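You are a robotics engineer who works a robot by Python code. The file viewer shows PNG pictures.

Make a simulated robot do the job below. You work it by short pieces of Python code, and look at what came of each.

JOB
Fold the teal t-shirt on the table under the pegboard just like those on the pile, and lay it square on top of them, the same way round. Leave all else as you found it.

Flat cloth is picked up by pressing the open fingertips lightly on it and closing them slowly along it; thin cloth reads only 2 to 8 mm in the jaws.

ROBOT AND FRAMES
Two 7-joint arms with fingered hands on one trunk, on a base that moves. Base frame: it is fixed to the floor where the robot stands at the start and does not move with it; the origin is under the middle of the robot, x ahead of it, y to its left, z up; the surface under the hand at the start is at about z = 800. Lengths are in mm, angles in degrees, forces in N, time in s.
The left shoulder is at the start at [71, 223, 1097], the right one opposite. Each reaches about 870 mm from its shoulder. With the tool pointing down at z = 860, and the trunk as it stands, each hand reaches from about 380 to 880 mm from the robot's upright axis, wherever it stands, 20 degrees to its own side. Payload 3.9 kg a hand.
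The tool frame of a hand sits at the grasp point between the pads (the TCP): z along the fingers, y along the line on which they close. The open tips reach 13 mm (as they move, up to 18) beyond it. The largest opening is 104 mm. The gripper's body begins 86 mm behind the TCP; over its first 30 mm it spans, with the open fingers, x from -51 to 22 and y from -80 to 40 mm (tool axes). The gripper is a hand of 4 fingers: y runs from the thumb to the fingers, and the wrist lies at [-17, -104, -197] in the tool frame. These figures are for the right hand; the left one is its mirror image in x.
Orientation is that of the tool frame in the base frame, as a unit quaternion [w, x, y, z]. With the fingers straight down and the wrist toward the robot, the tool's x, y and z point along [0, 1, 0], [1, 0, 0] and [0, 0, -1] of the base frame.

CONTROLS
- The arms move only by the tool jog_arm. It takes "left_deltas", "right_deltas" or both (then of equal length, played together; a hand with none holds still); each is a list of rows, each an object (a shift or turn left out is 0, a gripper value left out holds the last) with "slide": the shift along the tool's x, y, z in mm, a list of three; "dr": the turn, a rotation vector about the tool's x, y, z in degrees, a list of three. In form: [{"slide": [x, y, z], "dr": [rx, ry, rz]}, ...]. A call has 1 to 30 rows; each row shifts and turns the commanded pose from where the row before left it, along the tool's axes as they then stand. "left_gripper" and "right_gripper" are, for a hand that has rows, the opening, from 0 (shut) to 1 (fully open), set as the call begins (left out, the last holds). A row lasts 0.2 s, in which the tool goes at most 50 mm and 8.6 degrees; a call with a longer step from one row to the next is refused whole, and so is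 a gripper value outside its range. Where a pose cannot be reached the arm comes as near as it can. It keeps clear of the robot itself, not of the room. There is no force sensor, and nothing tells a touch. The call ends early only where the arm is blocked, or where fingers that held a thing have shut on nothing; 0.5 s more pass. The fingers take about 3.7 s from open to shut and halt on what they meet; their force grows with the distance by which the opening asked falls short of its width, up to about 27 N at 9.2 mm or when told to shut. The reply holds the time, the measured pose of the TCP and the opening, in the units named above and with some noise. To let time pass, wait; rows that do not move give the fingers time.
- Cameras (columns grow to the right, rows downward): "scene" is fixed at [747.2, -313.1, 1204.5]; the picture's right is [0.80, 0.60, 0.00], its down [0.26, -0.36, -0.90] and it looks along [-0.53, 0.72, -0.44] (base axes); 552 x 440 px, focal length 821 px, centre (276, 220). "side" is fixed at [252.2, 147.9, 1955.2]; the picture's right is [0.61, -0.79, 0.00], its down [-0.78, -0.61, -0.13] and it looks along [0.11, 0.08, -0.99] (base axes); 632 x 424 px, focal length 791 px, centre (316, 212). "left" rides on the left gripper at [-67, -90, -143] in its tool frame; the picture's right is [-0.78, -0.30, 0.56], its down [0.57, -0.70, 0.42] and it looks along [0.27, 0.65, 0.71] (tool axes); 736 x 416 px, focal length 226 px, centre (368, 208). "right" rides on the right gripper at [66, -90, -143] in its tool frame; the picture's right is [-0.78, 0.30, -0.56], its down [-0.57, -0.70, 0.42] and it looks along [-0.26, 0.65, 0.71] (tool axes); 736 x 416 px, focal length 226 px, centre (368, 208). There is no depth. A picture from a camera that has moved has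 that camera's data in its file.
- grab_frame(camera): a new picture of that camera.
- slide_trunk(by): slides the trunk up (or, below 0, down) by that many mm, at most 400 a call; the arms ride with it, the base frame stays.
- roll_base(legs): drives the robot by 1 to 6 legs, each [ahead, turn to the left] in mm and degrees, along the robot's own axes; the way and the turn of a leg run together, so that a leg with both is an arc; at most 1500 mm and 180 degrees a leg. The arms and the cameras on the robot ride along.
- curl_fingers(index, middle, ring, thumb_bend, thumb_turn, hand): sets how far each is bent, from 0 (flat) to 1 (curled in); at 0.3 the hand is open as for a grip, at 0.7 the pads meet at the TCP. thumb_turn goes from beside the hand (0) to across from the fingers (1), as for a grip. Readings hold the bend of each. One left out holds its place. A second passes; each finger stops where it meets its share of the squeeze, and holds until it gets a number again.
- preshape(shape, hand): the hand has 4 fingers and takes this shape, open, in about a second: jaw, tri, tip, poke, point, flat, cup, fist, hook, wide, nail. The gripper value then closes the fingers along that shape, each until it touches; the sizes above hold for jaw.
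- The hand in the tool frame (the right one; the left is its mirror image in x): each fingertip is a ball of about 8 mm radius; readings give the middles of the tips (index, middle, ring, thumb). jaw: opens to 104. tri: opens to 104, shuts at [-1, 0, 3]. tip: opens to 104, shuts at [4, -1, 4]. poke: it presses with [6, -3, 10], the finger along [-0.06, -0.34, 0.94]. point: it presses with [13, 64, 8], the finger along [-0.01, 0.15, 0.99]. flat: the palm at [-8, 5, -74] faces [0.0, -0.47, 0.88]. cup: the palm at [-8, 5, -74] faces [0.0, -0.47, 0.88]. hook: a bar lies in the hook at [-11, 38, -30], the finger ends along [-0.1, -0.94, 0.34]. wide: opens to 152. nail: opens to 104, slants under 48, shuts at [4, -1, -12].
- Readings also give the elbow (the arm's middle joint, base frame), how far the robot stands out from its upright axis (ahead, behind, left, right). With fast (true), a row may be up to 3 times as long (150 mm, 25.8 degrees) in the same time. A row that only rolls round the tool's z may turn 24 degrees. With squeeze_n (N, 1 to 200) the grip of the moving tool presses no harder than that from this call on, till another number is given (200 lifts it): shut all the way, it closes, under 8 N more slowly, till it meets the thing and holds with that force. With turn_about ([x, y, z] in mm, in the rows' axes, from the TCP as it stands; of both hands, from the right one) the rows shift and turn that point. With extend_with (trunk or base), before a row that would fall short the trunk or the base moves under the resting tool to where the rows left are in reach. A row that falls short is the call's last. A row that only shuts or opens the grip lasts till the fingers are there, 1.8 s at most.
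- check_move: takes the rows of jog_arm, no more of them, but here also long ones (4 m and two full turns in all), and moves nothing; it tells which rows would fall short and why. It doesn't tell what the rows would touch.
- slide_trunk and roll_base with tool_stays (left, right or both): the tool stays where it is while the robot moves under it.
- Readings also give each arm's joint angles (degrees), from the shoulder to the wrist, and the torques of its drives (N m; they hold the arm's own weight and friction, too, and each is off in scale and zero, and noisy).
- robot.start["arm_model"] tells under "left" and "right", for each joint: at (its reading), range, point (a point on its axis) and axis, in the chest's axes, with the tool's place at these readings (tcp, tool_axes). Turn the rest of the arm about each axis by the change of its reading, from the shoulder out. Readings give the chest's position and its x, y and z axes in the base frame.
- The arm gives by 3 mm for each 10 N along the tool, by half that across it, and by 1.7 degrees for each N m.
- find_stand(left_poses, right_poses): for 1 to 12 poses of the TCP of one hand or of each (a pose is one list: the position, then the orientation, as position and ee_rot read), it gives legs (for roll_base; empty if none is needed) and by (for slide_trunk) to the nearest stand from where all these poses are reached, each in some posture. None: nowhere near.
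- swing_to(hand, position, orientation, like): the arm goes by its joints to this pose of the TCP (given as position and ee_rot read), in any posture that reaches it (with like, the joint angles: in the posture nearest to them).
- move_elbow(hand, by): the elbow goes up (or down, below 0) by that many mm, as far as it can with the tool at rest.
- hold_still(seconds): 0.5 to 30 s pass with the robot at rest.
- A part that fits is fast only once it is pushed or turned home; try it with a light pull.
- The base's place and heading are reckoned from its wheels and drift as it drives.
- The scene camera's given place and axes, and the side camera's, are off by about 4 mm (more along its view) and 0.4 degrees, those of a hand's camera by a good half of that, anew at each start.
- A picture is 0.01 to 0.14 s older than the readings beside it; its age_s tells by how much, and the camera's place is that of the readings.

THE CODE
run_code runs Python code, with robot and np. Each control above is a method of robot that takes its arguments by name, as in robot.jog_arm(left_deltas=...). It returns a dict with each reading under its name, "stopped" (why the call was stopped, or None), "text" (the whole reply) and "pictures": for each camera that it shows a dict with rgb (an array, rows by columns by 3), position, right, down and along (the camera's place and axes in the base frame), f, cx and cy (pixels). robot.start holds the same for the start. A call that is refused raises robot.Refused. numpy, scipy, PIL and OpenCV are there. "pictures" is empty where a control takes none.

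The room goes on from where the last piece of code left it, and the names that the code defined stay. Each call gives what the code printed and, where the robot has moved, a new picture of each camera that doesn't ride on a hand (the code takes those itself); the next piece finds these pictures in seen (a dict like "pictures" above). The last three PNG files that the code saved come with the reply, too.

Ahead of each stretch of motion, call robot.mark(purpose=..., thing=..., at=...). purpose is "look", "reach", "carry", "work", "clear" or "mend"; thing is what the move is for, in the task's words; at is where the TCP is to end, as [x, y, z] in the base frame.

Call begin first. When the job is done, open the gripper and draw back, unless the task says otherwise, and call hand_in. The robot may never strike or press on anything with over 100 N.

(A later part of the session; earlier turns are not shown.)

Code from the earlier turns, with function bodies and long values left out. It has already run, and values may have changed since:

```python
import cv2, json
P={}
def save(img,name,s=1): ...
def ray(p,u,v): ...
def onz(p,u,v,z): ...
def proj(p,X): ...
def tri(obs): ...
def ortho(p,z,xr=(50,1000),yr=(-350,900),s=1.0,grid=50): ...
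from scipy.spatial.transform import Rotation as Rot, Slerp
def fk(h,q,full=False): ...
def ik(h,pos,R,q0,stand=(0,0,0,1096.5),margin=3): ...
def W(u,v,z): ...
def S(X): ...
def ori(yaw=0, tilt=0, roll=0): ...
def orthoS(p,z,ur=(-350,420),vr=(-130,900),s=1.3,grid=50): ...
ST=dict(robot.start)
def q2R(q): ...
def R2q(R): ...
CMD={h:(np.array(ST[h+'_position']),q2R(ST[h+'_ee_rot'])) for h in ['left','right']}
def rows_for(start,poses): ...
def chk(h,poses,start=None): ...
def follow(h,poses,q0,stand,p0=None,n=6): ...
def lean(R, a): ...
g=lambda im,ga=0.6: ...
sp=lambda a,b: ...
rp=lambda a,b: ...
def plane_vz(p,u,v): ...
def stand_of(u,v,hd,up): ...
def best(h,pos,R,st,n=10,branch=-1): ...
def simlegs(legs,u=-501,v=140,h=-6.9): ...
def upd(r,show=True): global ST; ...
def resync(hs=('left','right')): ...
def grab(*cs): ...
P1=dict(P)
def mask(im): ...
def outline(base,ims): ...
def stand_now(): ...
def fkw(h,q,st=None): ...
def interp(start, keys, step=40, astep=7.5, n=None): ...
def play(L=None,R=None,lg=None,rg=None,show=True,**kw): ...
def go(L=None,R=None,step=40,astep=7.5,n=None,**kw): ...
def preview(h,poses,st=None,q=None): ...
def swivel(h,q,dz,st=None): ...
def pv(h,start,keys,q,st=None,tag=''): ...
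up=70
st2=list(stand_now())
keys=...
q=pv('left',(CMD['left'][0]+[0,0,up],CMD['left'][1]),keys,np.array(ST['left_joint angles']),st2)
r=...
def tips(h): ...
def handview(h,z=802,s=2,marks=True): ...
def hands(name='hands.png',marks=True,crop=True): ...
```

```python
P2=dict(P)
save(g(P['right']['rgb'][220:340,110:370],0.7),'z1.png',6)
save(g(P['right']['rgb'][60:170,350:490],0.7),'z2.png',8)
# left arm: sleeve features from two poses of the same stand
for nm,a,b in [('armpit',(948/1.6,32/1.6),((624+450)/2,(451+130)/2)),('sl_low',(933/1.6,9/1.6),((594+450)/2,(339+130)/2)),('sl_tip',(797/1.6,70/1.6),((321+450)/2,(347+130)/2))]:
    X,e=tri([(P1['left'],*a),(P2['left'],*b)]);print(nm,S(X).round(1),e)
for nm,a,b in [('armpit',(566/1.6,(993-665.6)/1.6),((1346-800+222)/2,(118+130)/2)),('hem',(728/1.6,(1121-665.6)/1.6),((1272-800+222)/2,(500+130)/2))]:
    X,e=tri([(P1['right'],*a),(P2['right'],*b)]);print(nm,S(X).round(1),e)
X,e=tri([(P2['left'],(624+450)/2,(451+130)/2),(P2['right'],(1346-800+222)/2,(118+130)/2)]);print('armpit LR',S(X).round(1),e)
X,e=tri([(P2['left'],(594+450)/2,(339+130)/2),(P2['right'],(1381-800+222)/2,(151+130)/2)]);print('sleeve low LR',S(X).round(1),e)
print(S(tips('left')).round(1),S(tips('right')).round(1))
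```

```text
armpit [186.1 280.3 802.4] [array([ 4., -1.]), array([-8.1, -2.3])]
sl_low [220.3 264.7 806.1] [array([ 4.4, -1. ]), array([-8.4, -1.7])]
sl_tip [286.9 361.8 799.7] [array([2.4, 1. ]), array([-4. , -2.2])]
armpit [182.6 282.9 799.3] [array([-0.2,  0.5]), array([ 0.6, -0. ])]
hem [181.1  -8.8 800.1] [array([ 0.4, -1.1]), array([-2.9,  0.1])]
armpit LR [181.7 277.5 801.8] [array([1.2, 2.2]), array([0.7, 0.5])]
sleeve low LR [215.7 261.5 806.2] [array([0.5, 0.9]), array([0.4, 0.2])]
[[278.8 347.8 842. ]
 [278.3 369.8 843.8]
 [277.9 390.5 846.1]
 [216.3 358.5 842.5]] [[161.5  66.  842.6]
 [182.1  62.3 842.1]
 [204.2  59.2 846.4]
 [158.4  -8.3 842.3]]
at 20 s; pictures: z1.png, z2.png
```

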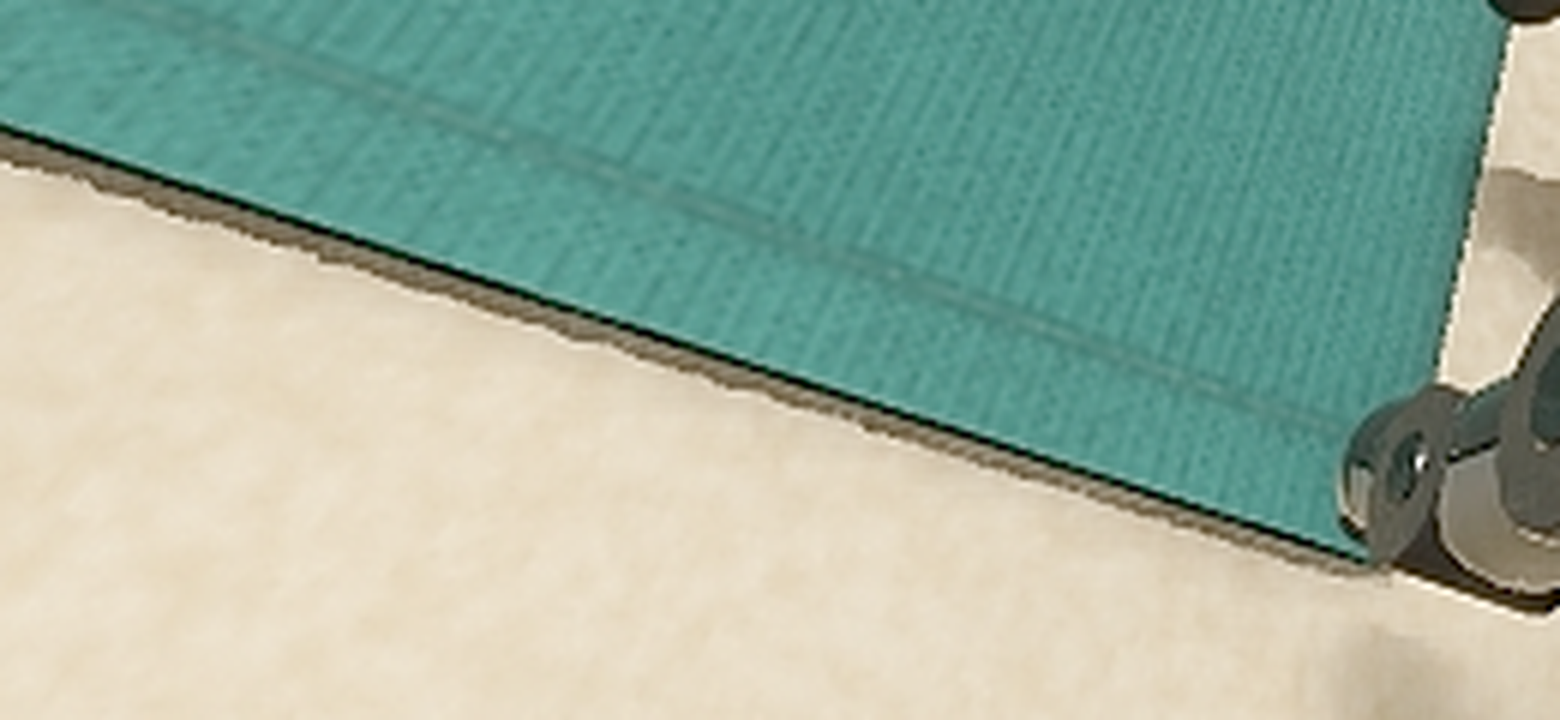

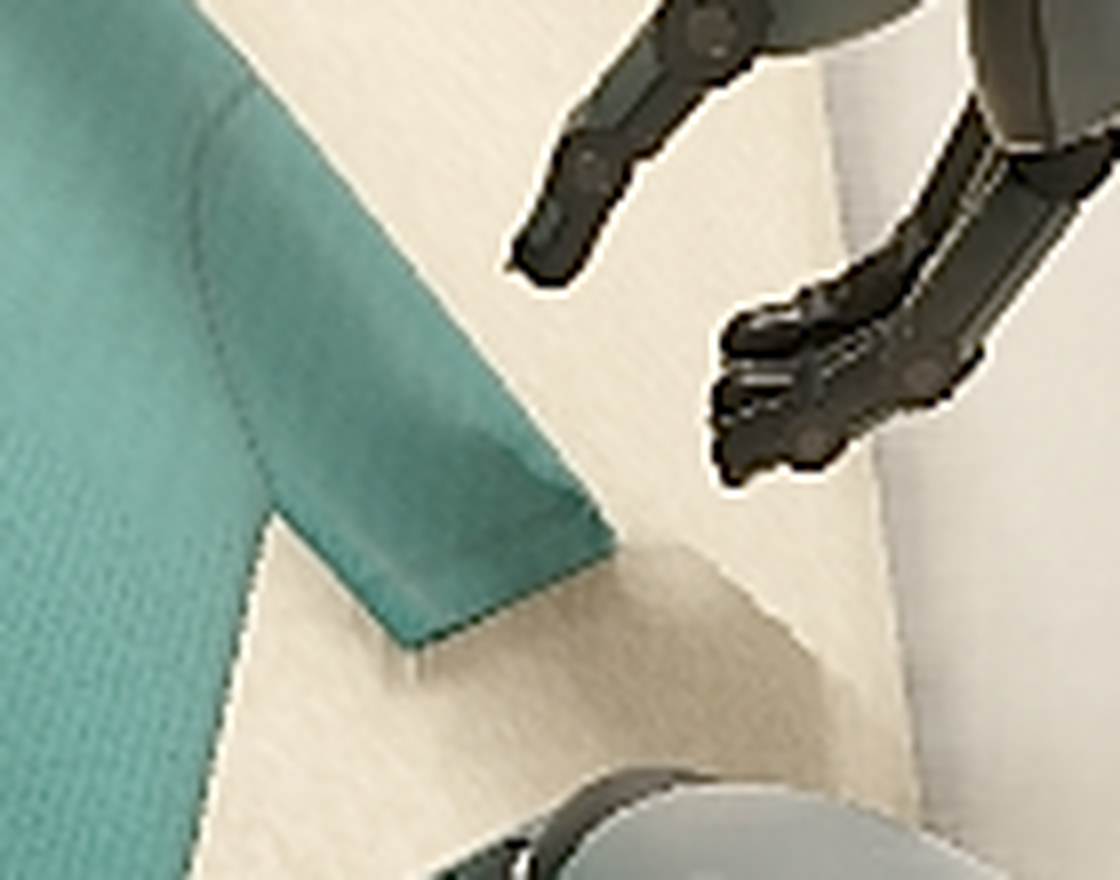

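```python
def jac(h):
    q=np.array(ST[h+'_joint angles']);J=np.zeros((6,7));T,R,_=fkw(h,q)
    for i in range(7):
        d=q.copy();d[i]+=0.1;T2,R2,_=fkw(h,d)
        J[:3,i]=(T2-T)/1000/np.radians(.1);J[3:,i]=Rot.from_matrix(R2@R.T).as_rotvec()/np.radians(.1)
    return J
def avg(n=6):
    acc={}
    for i in range(n):
        r=robot.grab_frame(camera='scene');upd(r,False)
        for h in('left','right'):
            acc.setdefault(h,[]).append(np.r_[r[h+'_position'],r[h+'_joint torques']])
    return {h:np.mean(v,0) for h,v in acc.items()}
def touch(ref,hs=('left','right')):
    a=avg()
    for h in hs:
        J=jac(h)[:3];dt=a[h][3:]-ref[h][3:]
        F=-np.linalg.lstsq(J.T,dt,rcond=None)[0]
        print(h,'cmd z',round(CMD[h][0][2],1),'meas z',round(a[h][2],1),'F',F.round(1),'bend',ST[h+'_bend'],'tipz',[t[2] for t in ST[h+'_fingertips']])
    return a
go(L=[(W(240,357,818),ori())],R=[(W(163,35,818),ori(80))],step=15,show=False)
ref=avg();touch(ref)
go(L=[(W(240,357,813),ori())],R=[(W(163,35,813),ori(80))],show=False);touch(ref)
go(L=[(W(240,357,810),ori())],R=[(W(163,35,810),ori(80))],show=False);touch(ref)
hands()
```

```text
Traceback (most recent call last):
  File "code24", line 23, in <module>
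    ref=avg();touch(ref)
  File "code24", line 13, in avg
    acc.setdefault(h,[]).append(np.r_[r[h+'_position'],r[h+'_joint torques']])
                                      ~^^^^^^^^^^^^^^^
KeyError: 'left_position'
at 21 s; pictures: scene, side
```

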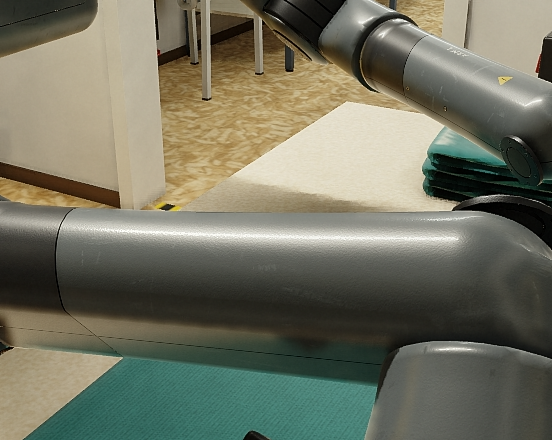

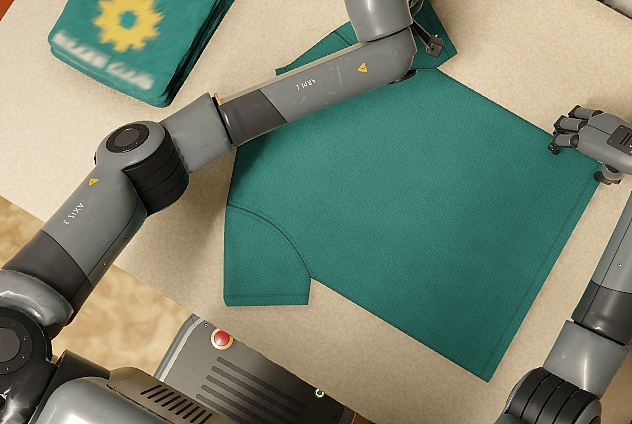

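```python
def snap():return {h:np.r_[ST[h+'_position'],ST[h+'_joint torques']] for h in('left','right')}
def touch(ref,hs=('left','right')):
    a=snap()
    for h in hs:
        J=jac(h)[:3];dt=a[h][3:]-ref[h][3:]
        F=-np.linalg.lstsq(J.T,dt,rcond=None)[0]
        print(h,'cmd z',round(CMD[h][0][2],1),'meas',S(a[h][:3]).round(1),'F',F.round(1),'open',ST[h+'_opening'],'bend',ST[h+'_bend'],'tipz',[t[2] for t in ST[h+'_fingertips']])
    return a
ref=snap();touch(ref)
go(L=[(W(240,357,811.5),ori())],R=[(W(163,35,811.5),ori(80))],n=2,show=False);touch(ref)
hands()
```

```text
left cmd z 818.0 meas [240.8 357.2 818.4] F [-0. -0. -0.] open 46.5 bend [0.52, 0.52, 0.52, 0.51, 1.0] tipz [4.2, 2.6, 0.4, 3.6]
right cmd z 818.0 meas [163.7  33.8 818. ] F [-0. -0. -0.] open 56.6 bend [0.48, 0.48, 0.48, 0.48, 1.0] tipz [3.1, 3.7, -0.5, 3.7]
left cmd z 811.5 meas [240.5 357.2 813.1] F [ 1.4 -0.9  1.6] open 46.5 bend [0.52, 0.52, 0.52, 0.51, 1.0] tipz [4.2, 2.6, 0.4, 3.6]
right cmd z 811.5 meas [163.9  33.5 813.4] F [1.2 1.1 1.6] open 56.8 bend [0.48, 0.48, 0.48, 0.48, 1.0] tipz [3.1, 3.7, -0.5, 3.7]
at 22 s; pictures: scene, side, hands.png
```

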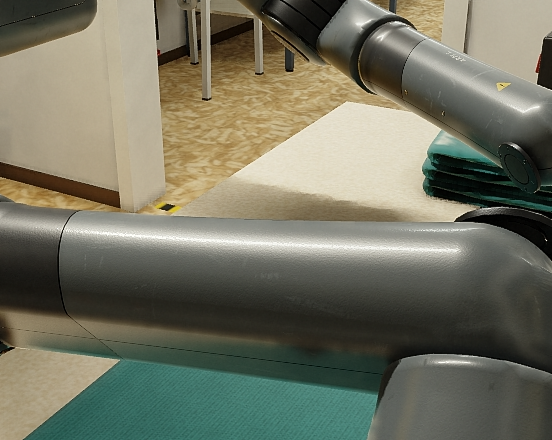

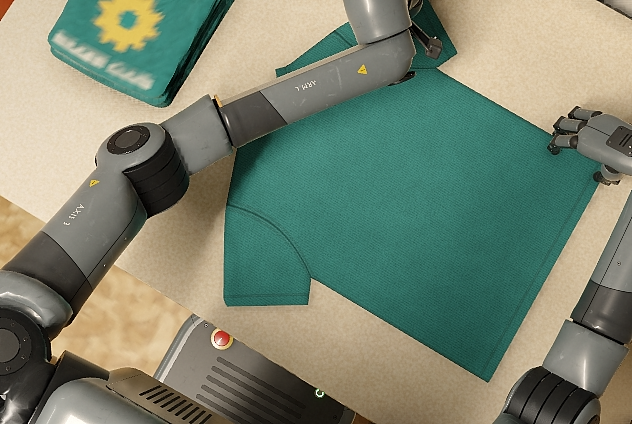

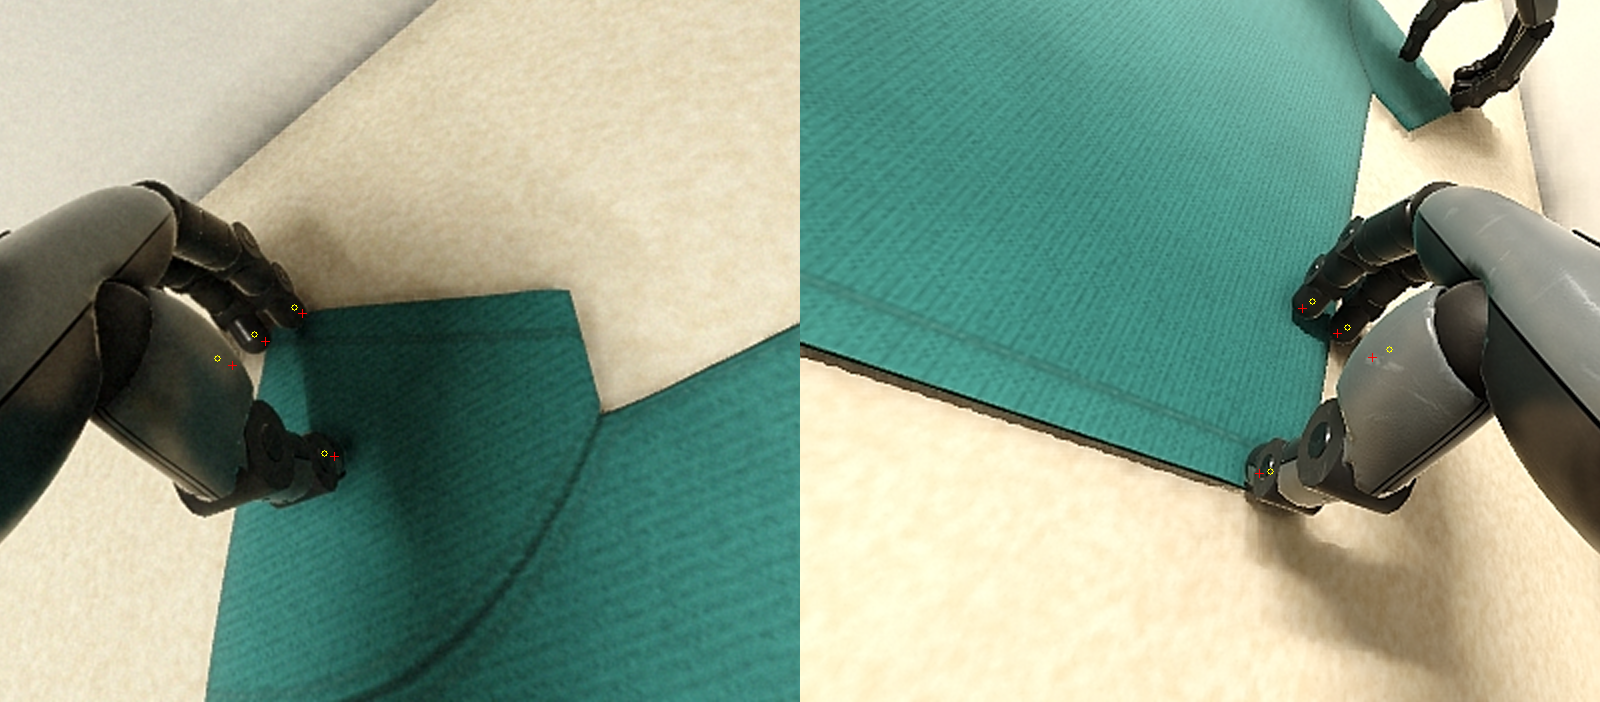

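```python
go(L=[(W(240,357,809),ori())],R=[(W(163,35,809),ori(80))],n=1,show=False);touch(ref)
hands(marks=False)
```

```text
left cmd z 809.0 meas [240.4 357.3 812.3] F [ 0.7 -0.4  4. ] open 47.3 bend [0.52, 0.52, 0.52, 0.51, 1.0] tipz [4.2, 2.6, 0.4, 3.6]
right cmd z 809.0 meas [163.9  33.8 813. ] F [2.  1.1 6. ] open 56.6 bend [0.48, 0.48, 0.48, 0.48, 1.0] tipz [3.1, 3.7, -0.5, 3.7]
at 22 s; pictures: scene, side, hands.png
```

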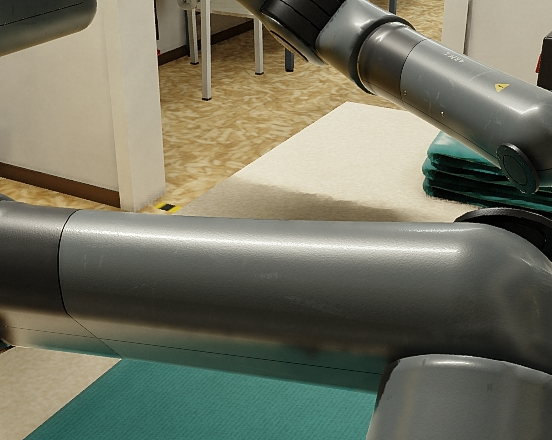

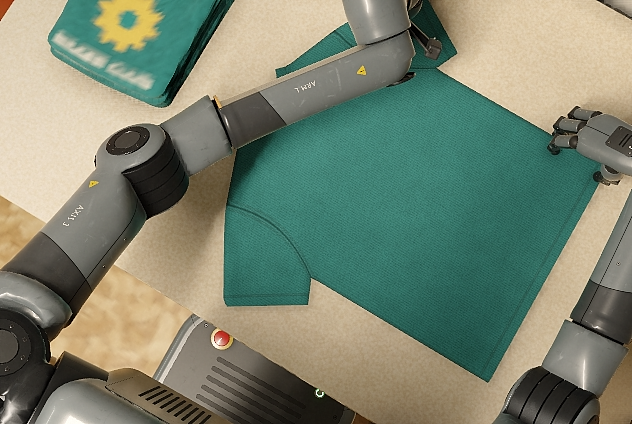

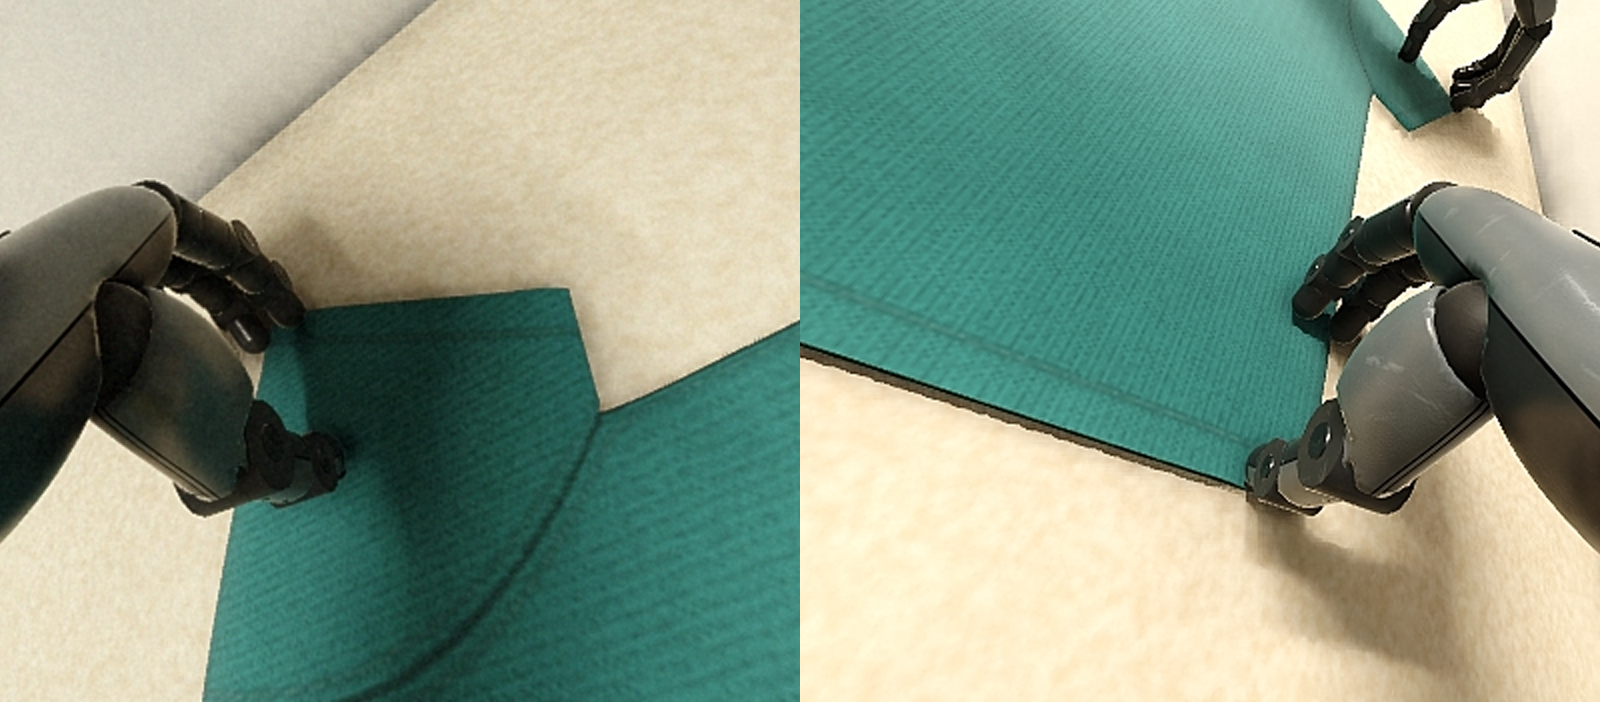

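```python
def pinch(spec,n=11,rate=2.8,dz=0,**kw):
    # spec: hand -> signed shift along tool y while the fingers close
    a={}
    for h,d in spec.items():
        p,R=CMD[h];a[h]=[(p+R[:,1]*np.sign(d)*min(abs(d),rate*(i+1))+np.array([0,0,dz*(i+1)/n]),R) for i in range(n)]
    return play(a.get('left'),a.get('right'),lg=0 if 'left' in a else None,rg=0 if 'right' in a else None,show=False,**kw)
robot.mark(purpose='reach',thing='teal t-shirt, far sleeve and hem corner',at=W(219,357,812).tolist())
pinch({'left':-21,'right':25},dz=0.5);touch(ref)
print(ST['left_fingertips'],ST['right_fingertips'])
hands(marks=False)
```

```text
left cmd z 809.5 meas [219.6 357.3 812.9] F [-0.1 -0.1  6.6] open 0.0 bend [0.7, 0.71, 0.72, 0.7, 1.0] tipz [3.5, 5.5, 0.2, 3.8]
right cmd z 809.5 meas [168.1  58.6 814.4] F [-1.  -0.3  8.4] open 0.0 bend [0.68, 0.71, 0.72, 0.7, 1.0] tipz [5.5, 4.9, 0.3, 4.6]
[[-6.9, 5.9, 3.5], [10.8, 1.2, 5.5], [28.9, 1.1, 0.2], [0.3, -11.8, 3.8]] [[7.0, 5.5, 5.5], [-10.9, 3.0, 4.9], [-28.7, 0.1, 0.3], [0.2, -14.1, 4.6]]
at 25 s; pictures: scene, side, hands.png
```

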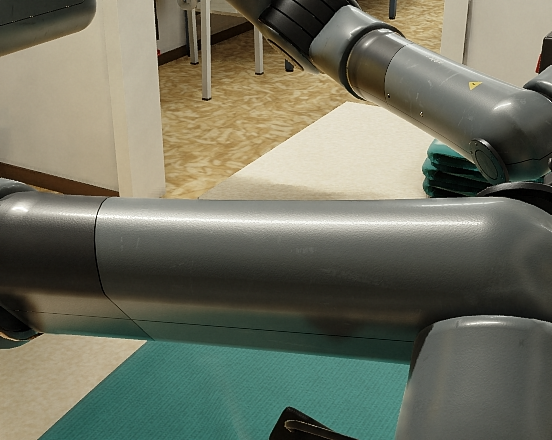

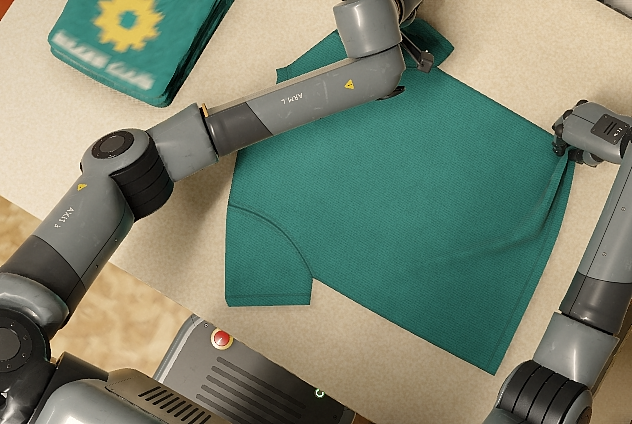

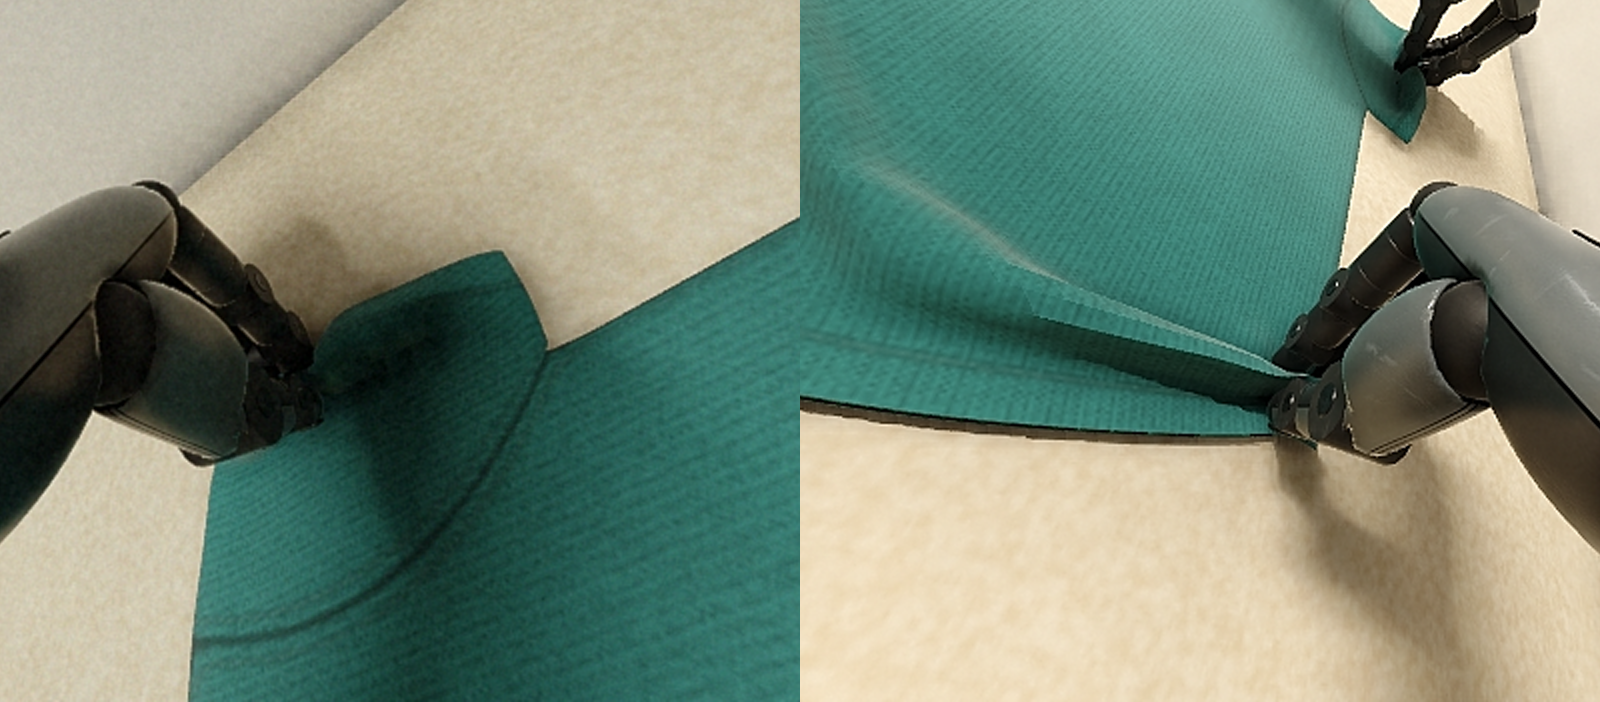

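```python
def arc(u0,u1,v0,v1,z0,z1,h,R0_,ln,phis):
    out=[]
    for ph in phis:
        s=ph/180;c=(1-np.cos(np.radians(ph)))/2
        out.append((W(u0+(u1-u0)*c,v0+(v1-v0)*s,z0+(z1-z0)*s+h*np.sin(np.radians(ph))),lean(R0_,ln*s)))
    return out
robot.mark(purpose='work',thing='teal t-shirt, fold the far side in',at=W(-5,357,832).tolist())
FL=lambda ph:arc(219,0,357,357,812,832,95,ori(),28,ph)
FR=lambda ph:arc(168,42,59,55,812,832,55,ori(80),28,ph)
ph=[8,18,30,42,54,66]
play(FL(ph),FR(ph))
hands(marks=False)
```

```text
t 27.0 stopped None
left uvz [154.8 357.9 905.7] open 0.0 q [39.1, 26.0, -42.3, 96.8, 9.4, -75.2, 53.0] elbow [-237.  590.  979.]
right uvz [131.6  56.5 869.1] open 0.0 q [31.1, 31.0, -5.7, 87.2, 65.6, -87.2, -62.0] elbow [-247.  -70.  974.]
at 27 s; pictures: scene, side, hands.png
```

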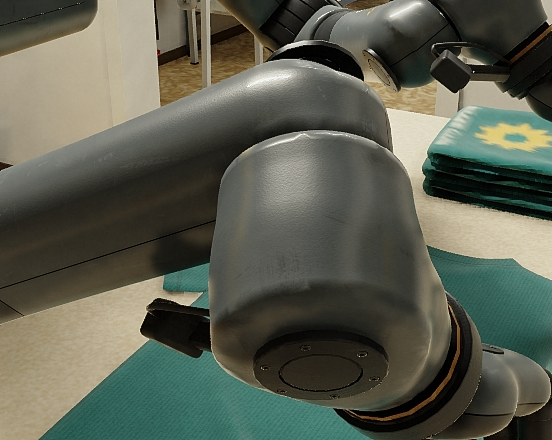

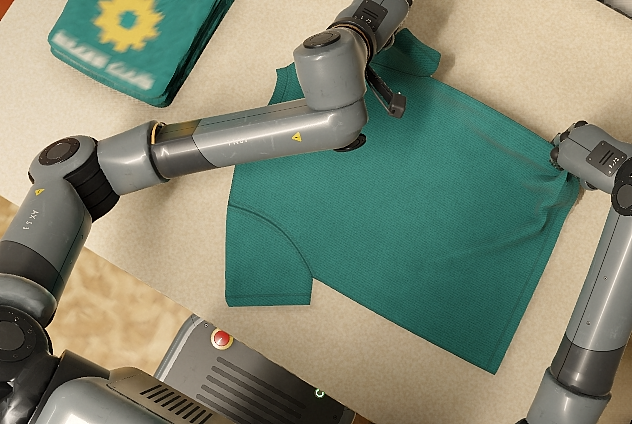

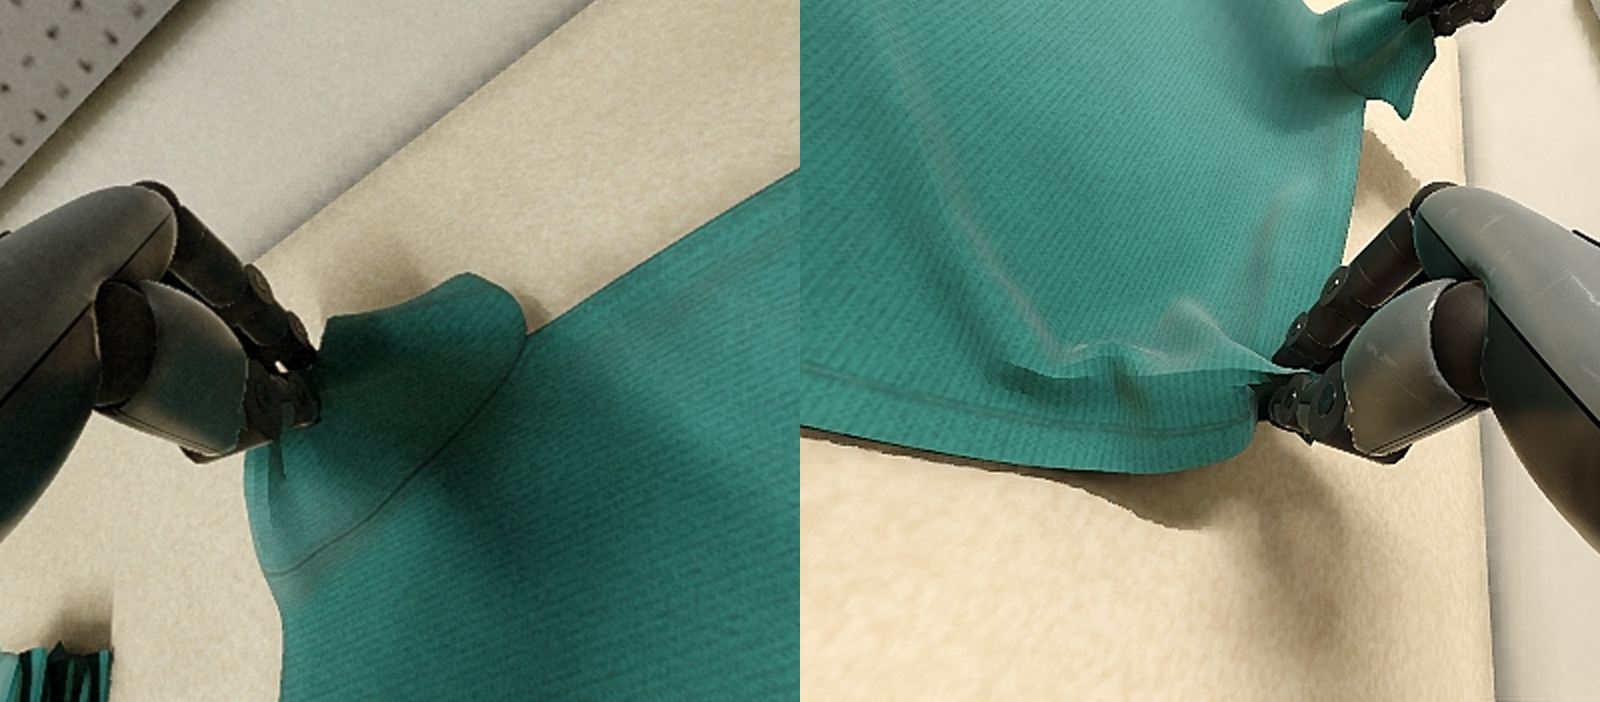

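```python
hl=lambda a,b:(P['left'],(a+450)/2,(b+130)/2)
hr=lambda a,b:(P['right'],(a-800+222)/2,(b+130)/2)
X,e=tri([hl(527,335),hr(1366,100)]);print('armpit',S(X).round(),e)
X,e=tri([hl(468,273),hr(1407,118)]);print('sleeve low',S(X).round(),e)
grab('side');save(P['side']['rgb'][0:300,300:632],'s.png',4)
hands(marks=False,crop=False)
```

```text
armpit [143. 277. 864.] [array([0.7, 1.1]), array([0.6, 0.2])]
sleeve low [174. 280. 876.] [array([0.5, 0.9]), array([0.6, 0.1])]
at 27 s; pictures: s.png, hands.png
```

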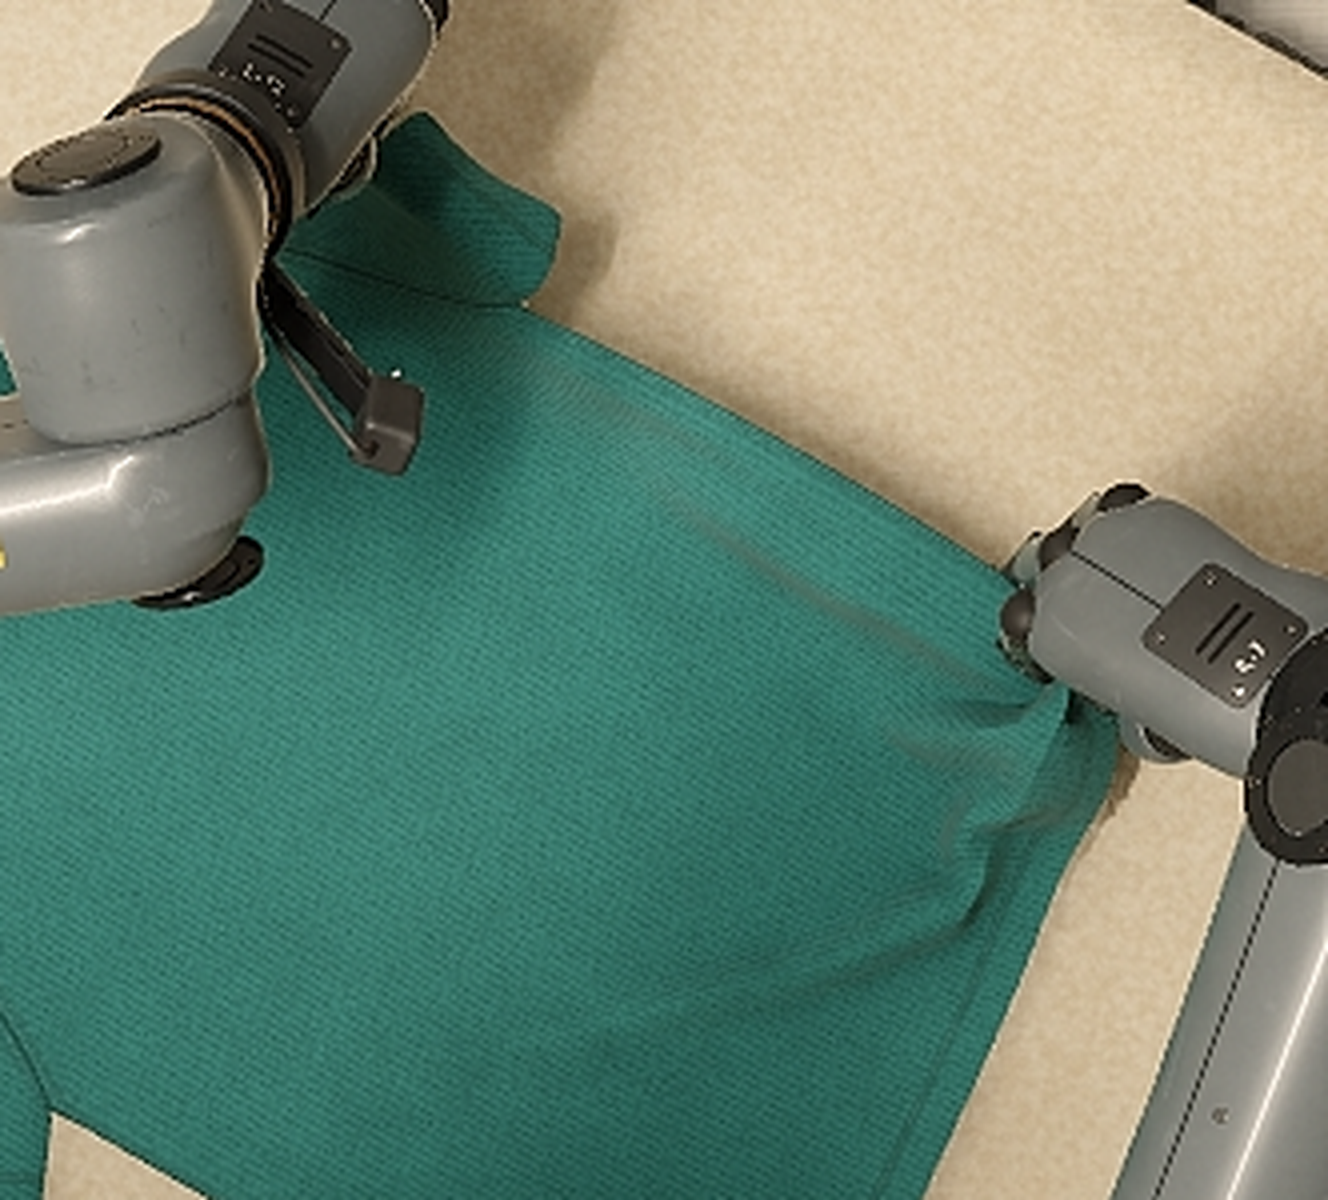

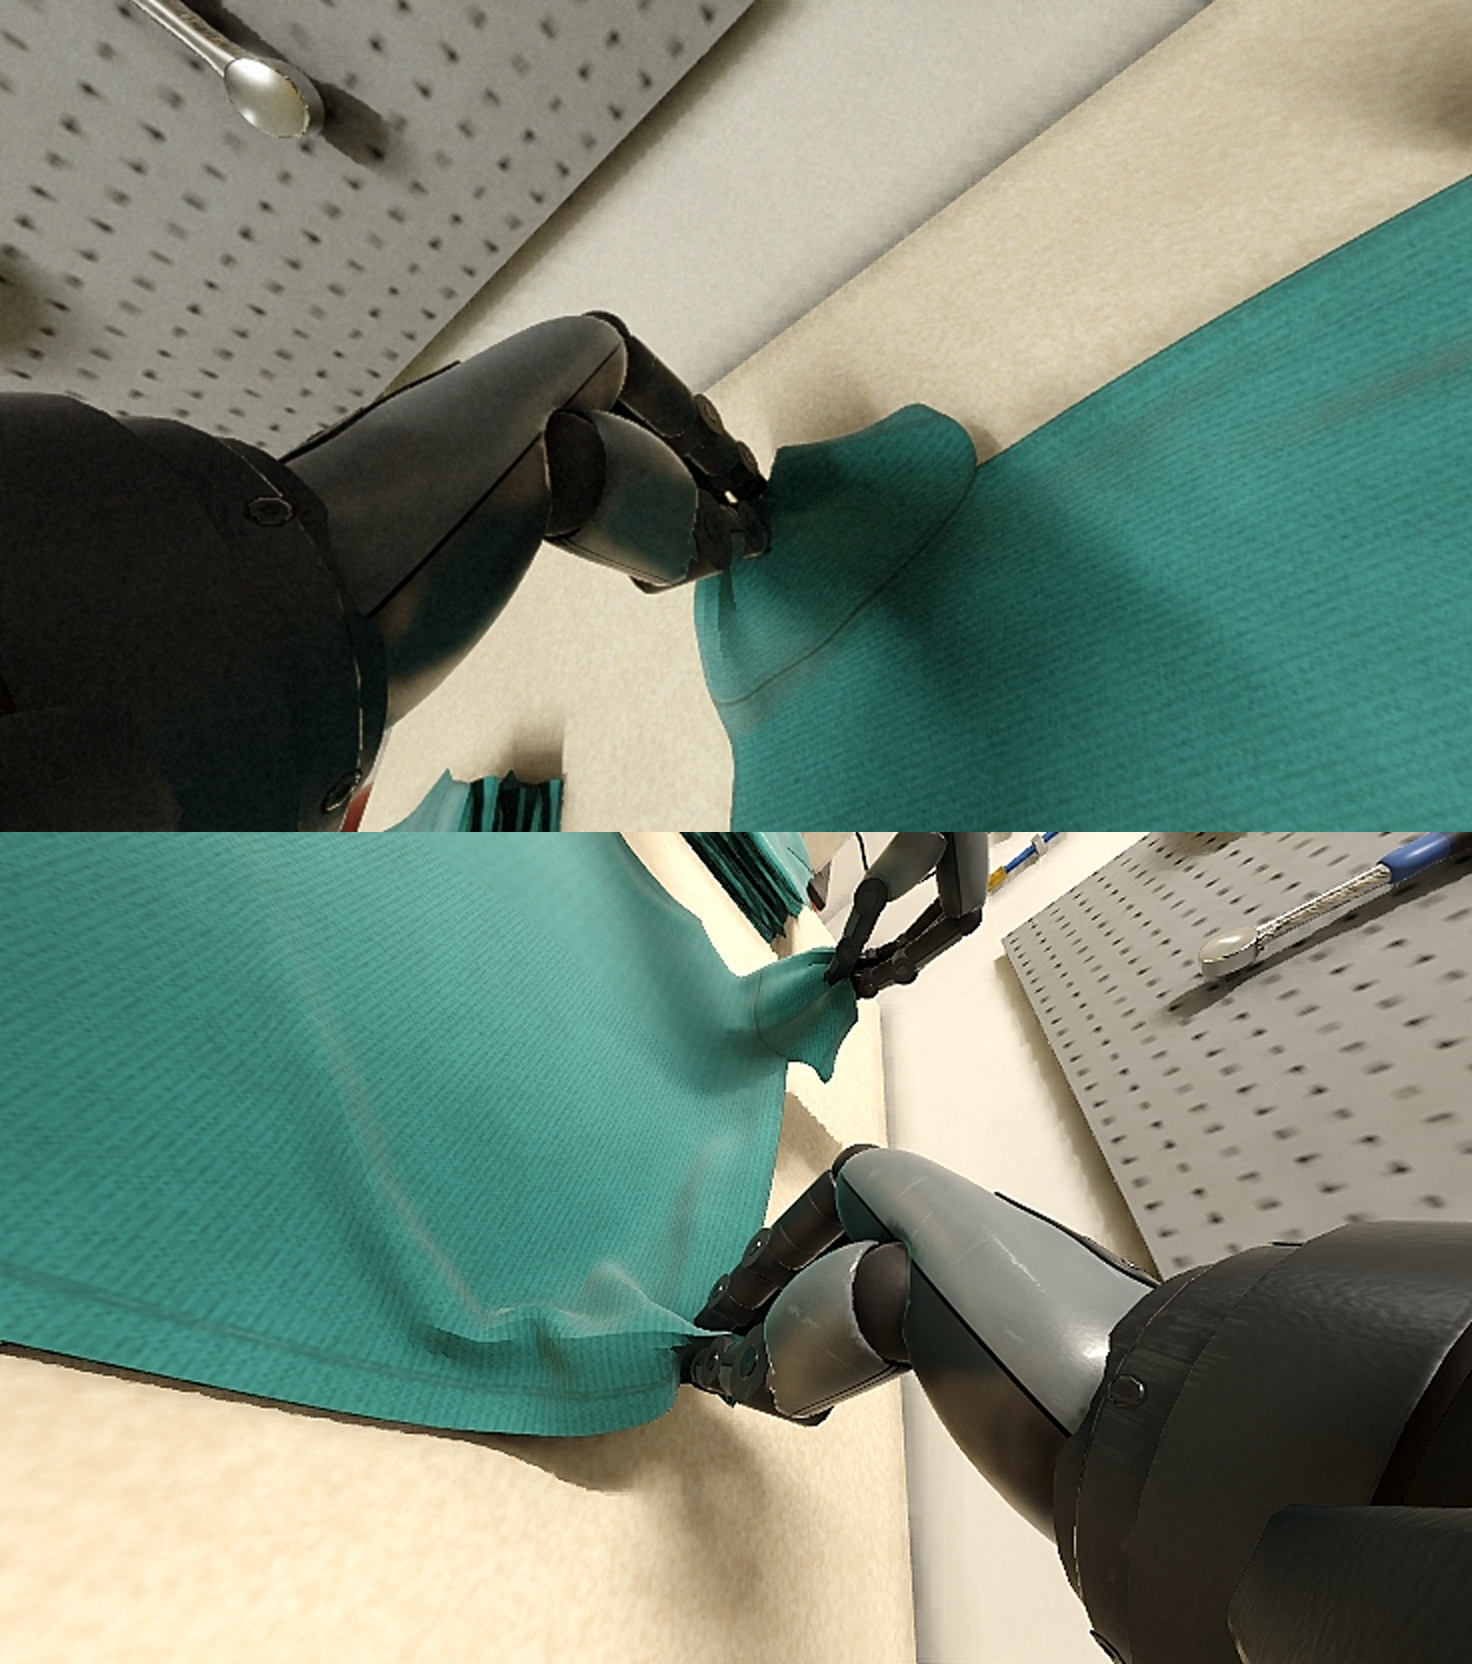

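```python
def arc2(u0,u1,v0,v1,z0,z1,h,R0_,lnf,phis):
    out=[]
    for ph in phis:
        s=ph/180;c=(1-np.cos(np.radians(ph)))/2
        out.append((W(u0+(u1-u0)*c,v0+(v1-v0)*s,z0+(z1-z0)*s+h*np.sin(np.radians(ph))),lean(R0_,lnf(ph))))
    return out
lnf=lambda ph:np.interp(ph,[66,130,180],[10.3,30,36])
FL=lambda ph:arc2(219,0,357,357,812,832,95,ori(),lnf,ph)
FR=lambda ph:arc2(168,42,59,53,812,832,55,ori(80),lnf,ph)
ph=[78,90,102,114,126,138,146]
print(preview('right',FR(ph+[160,180]))[0]);print(preview('left',FL(ph+[160,180]))[0])
play(FL(ph),FR(ph))
hands(marks=False,crop=False)
```

```text
[[-267, -77, 962, 0], [-288, -81, 950, 0], [-311, -85, 940, 0], [-334, -86, 930, 0], [-357, -85, 922, 0], [-376, -84, 917, 0], [-385, -83, 915, 0], [-401, -80, 911, 0], [-416, -76, 907, 0]]
[[-255, 602, 968, 0], [-274, 613, 957, 0], [-296, 623, 948, 0], [-319, 632, 940, 0], [-342, 640, 934, 0], [-361, 645, 930, 0], [-372, 648, 929, 0], [-388, 652, 927, 0], [-401, 653, 925, 0]]
t 29.2 stopped None
left uvz [ 19.  357.  880.6] open 0.0 q [12.3, 36.1, -53.9, 120.5, -33.4, -66.5, 73.4] elbow [-370.  649.  929.]
right uvz [ 53.7  52.4 859.2] open 0.0 q [2.3, 29.3, -0.2, 118.9, 58.4, -71.4, -70.8] elbow [-386.  -86.  916.]
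at 29 s; pictures: scene, side, hands.png
```

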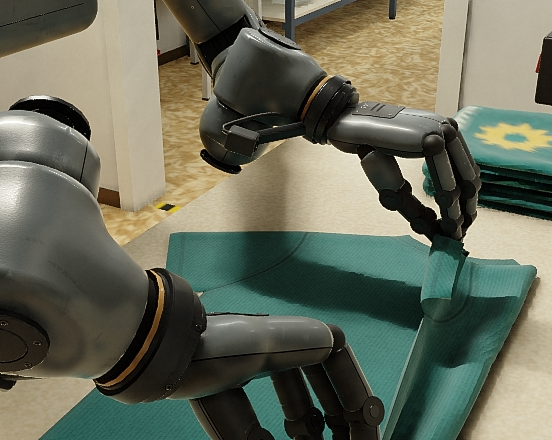

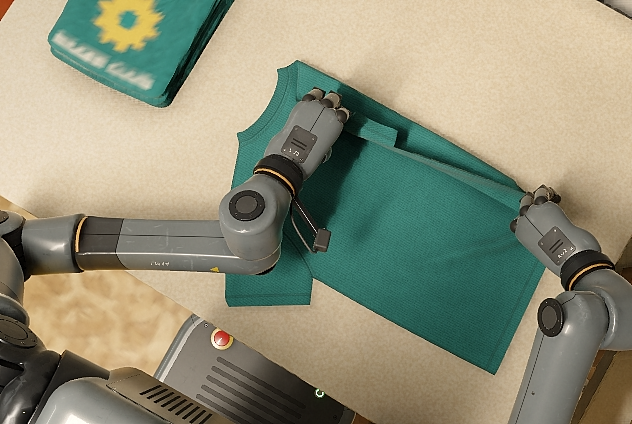

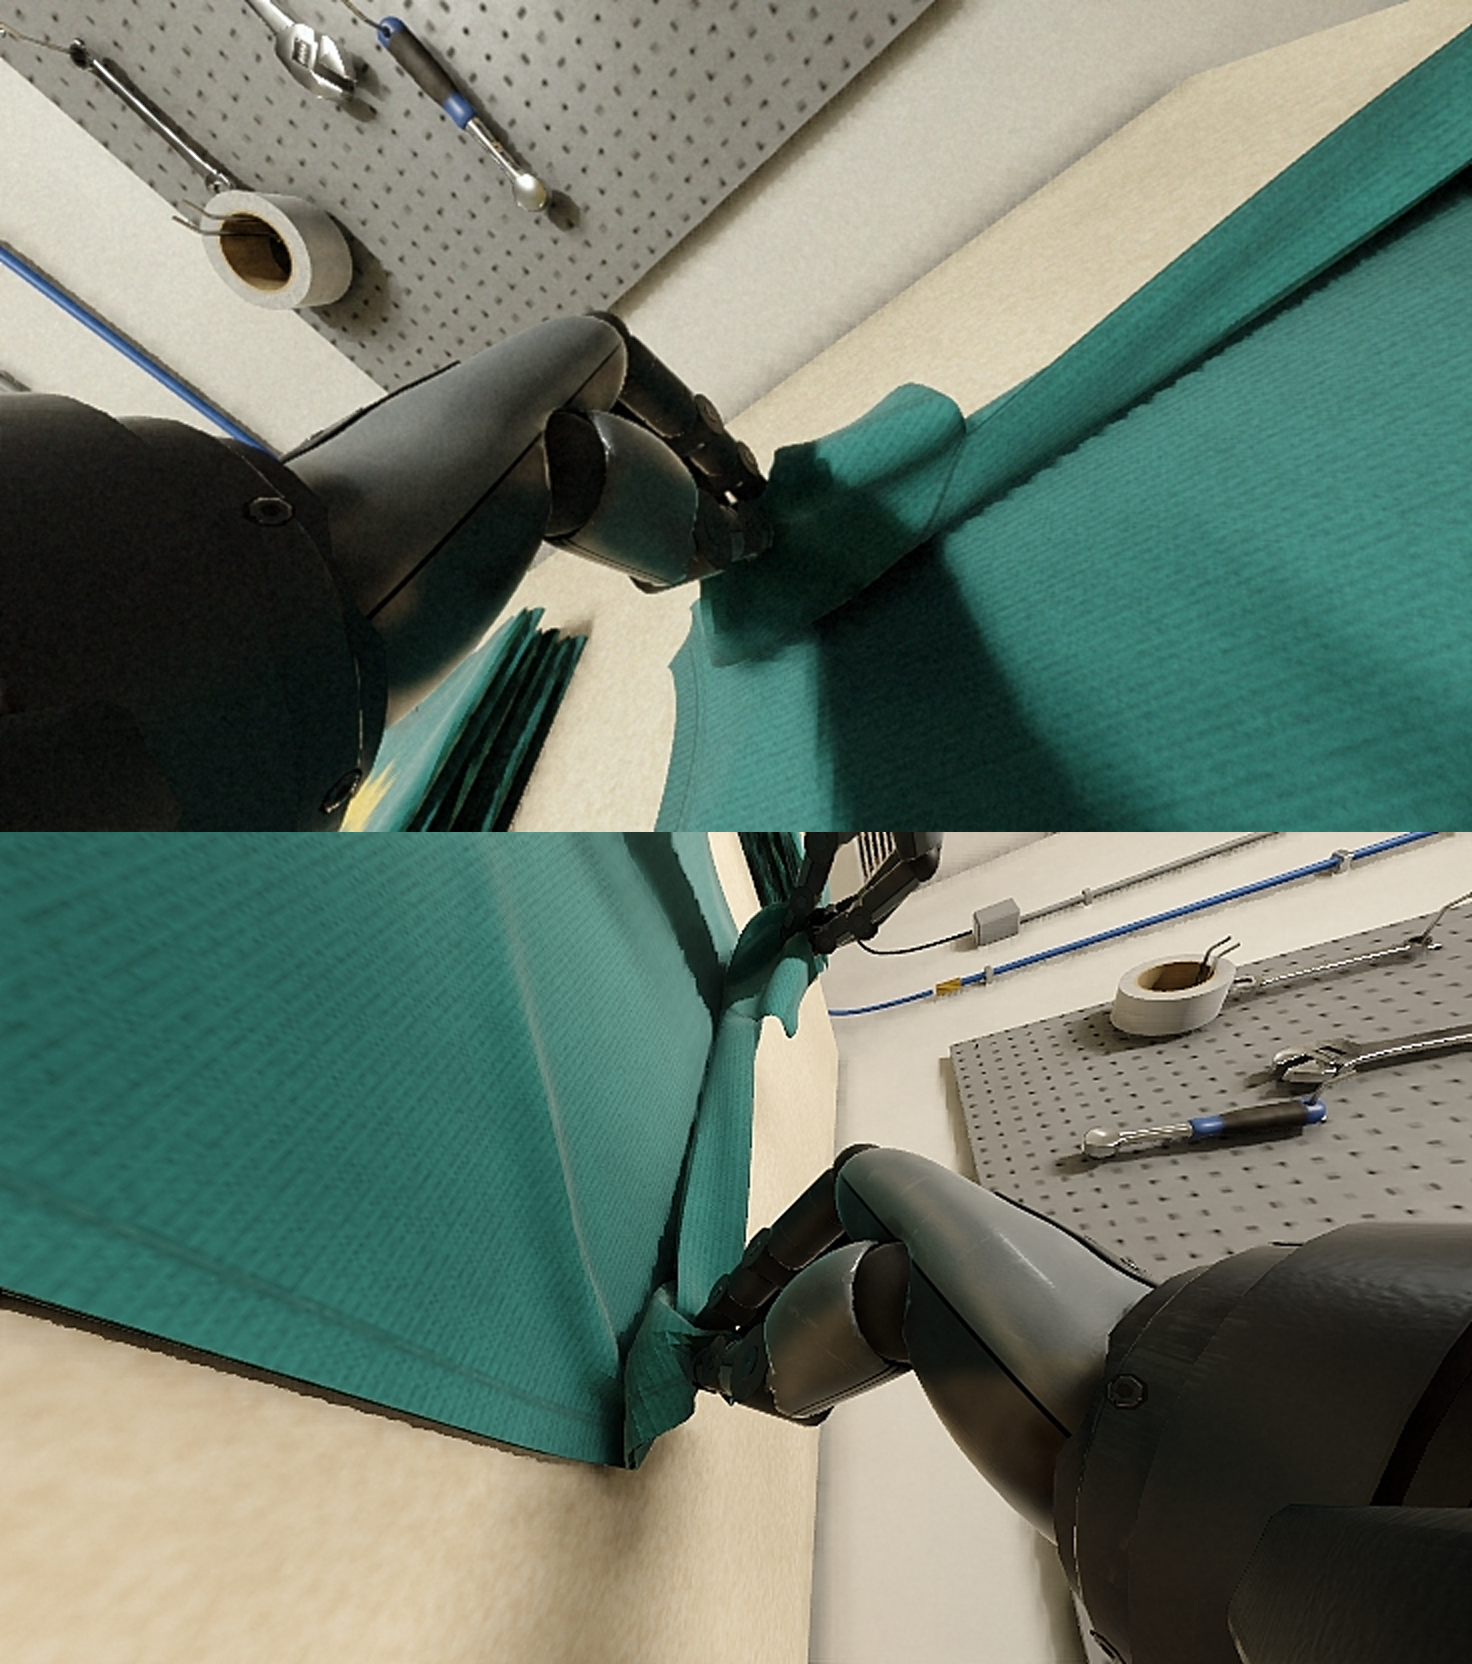

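```python
def top(z=806,ur=(-320,220),vr=(-50,560),s=2.2,name='top.png',cam='side'):
    grab(cam);save(orthoS(P[cam],z,ur,vr,s),name)
top()
grab('scene');save(P['scene']['rgb'][200:440,330:552],'sc.png',4)
```

```text
at 32 s; pictures: top.png, sc.png
```

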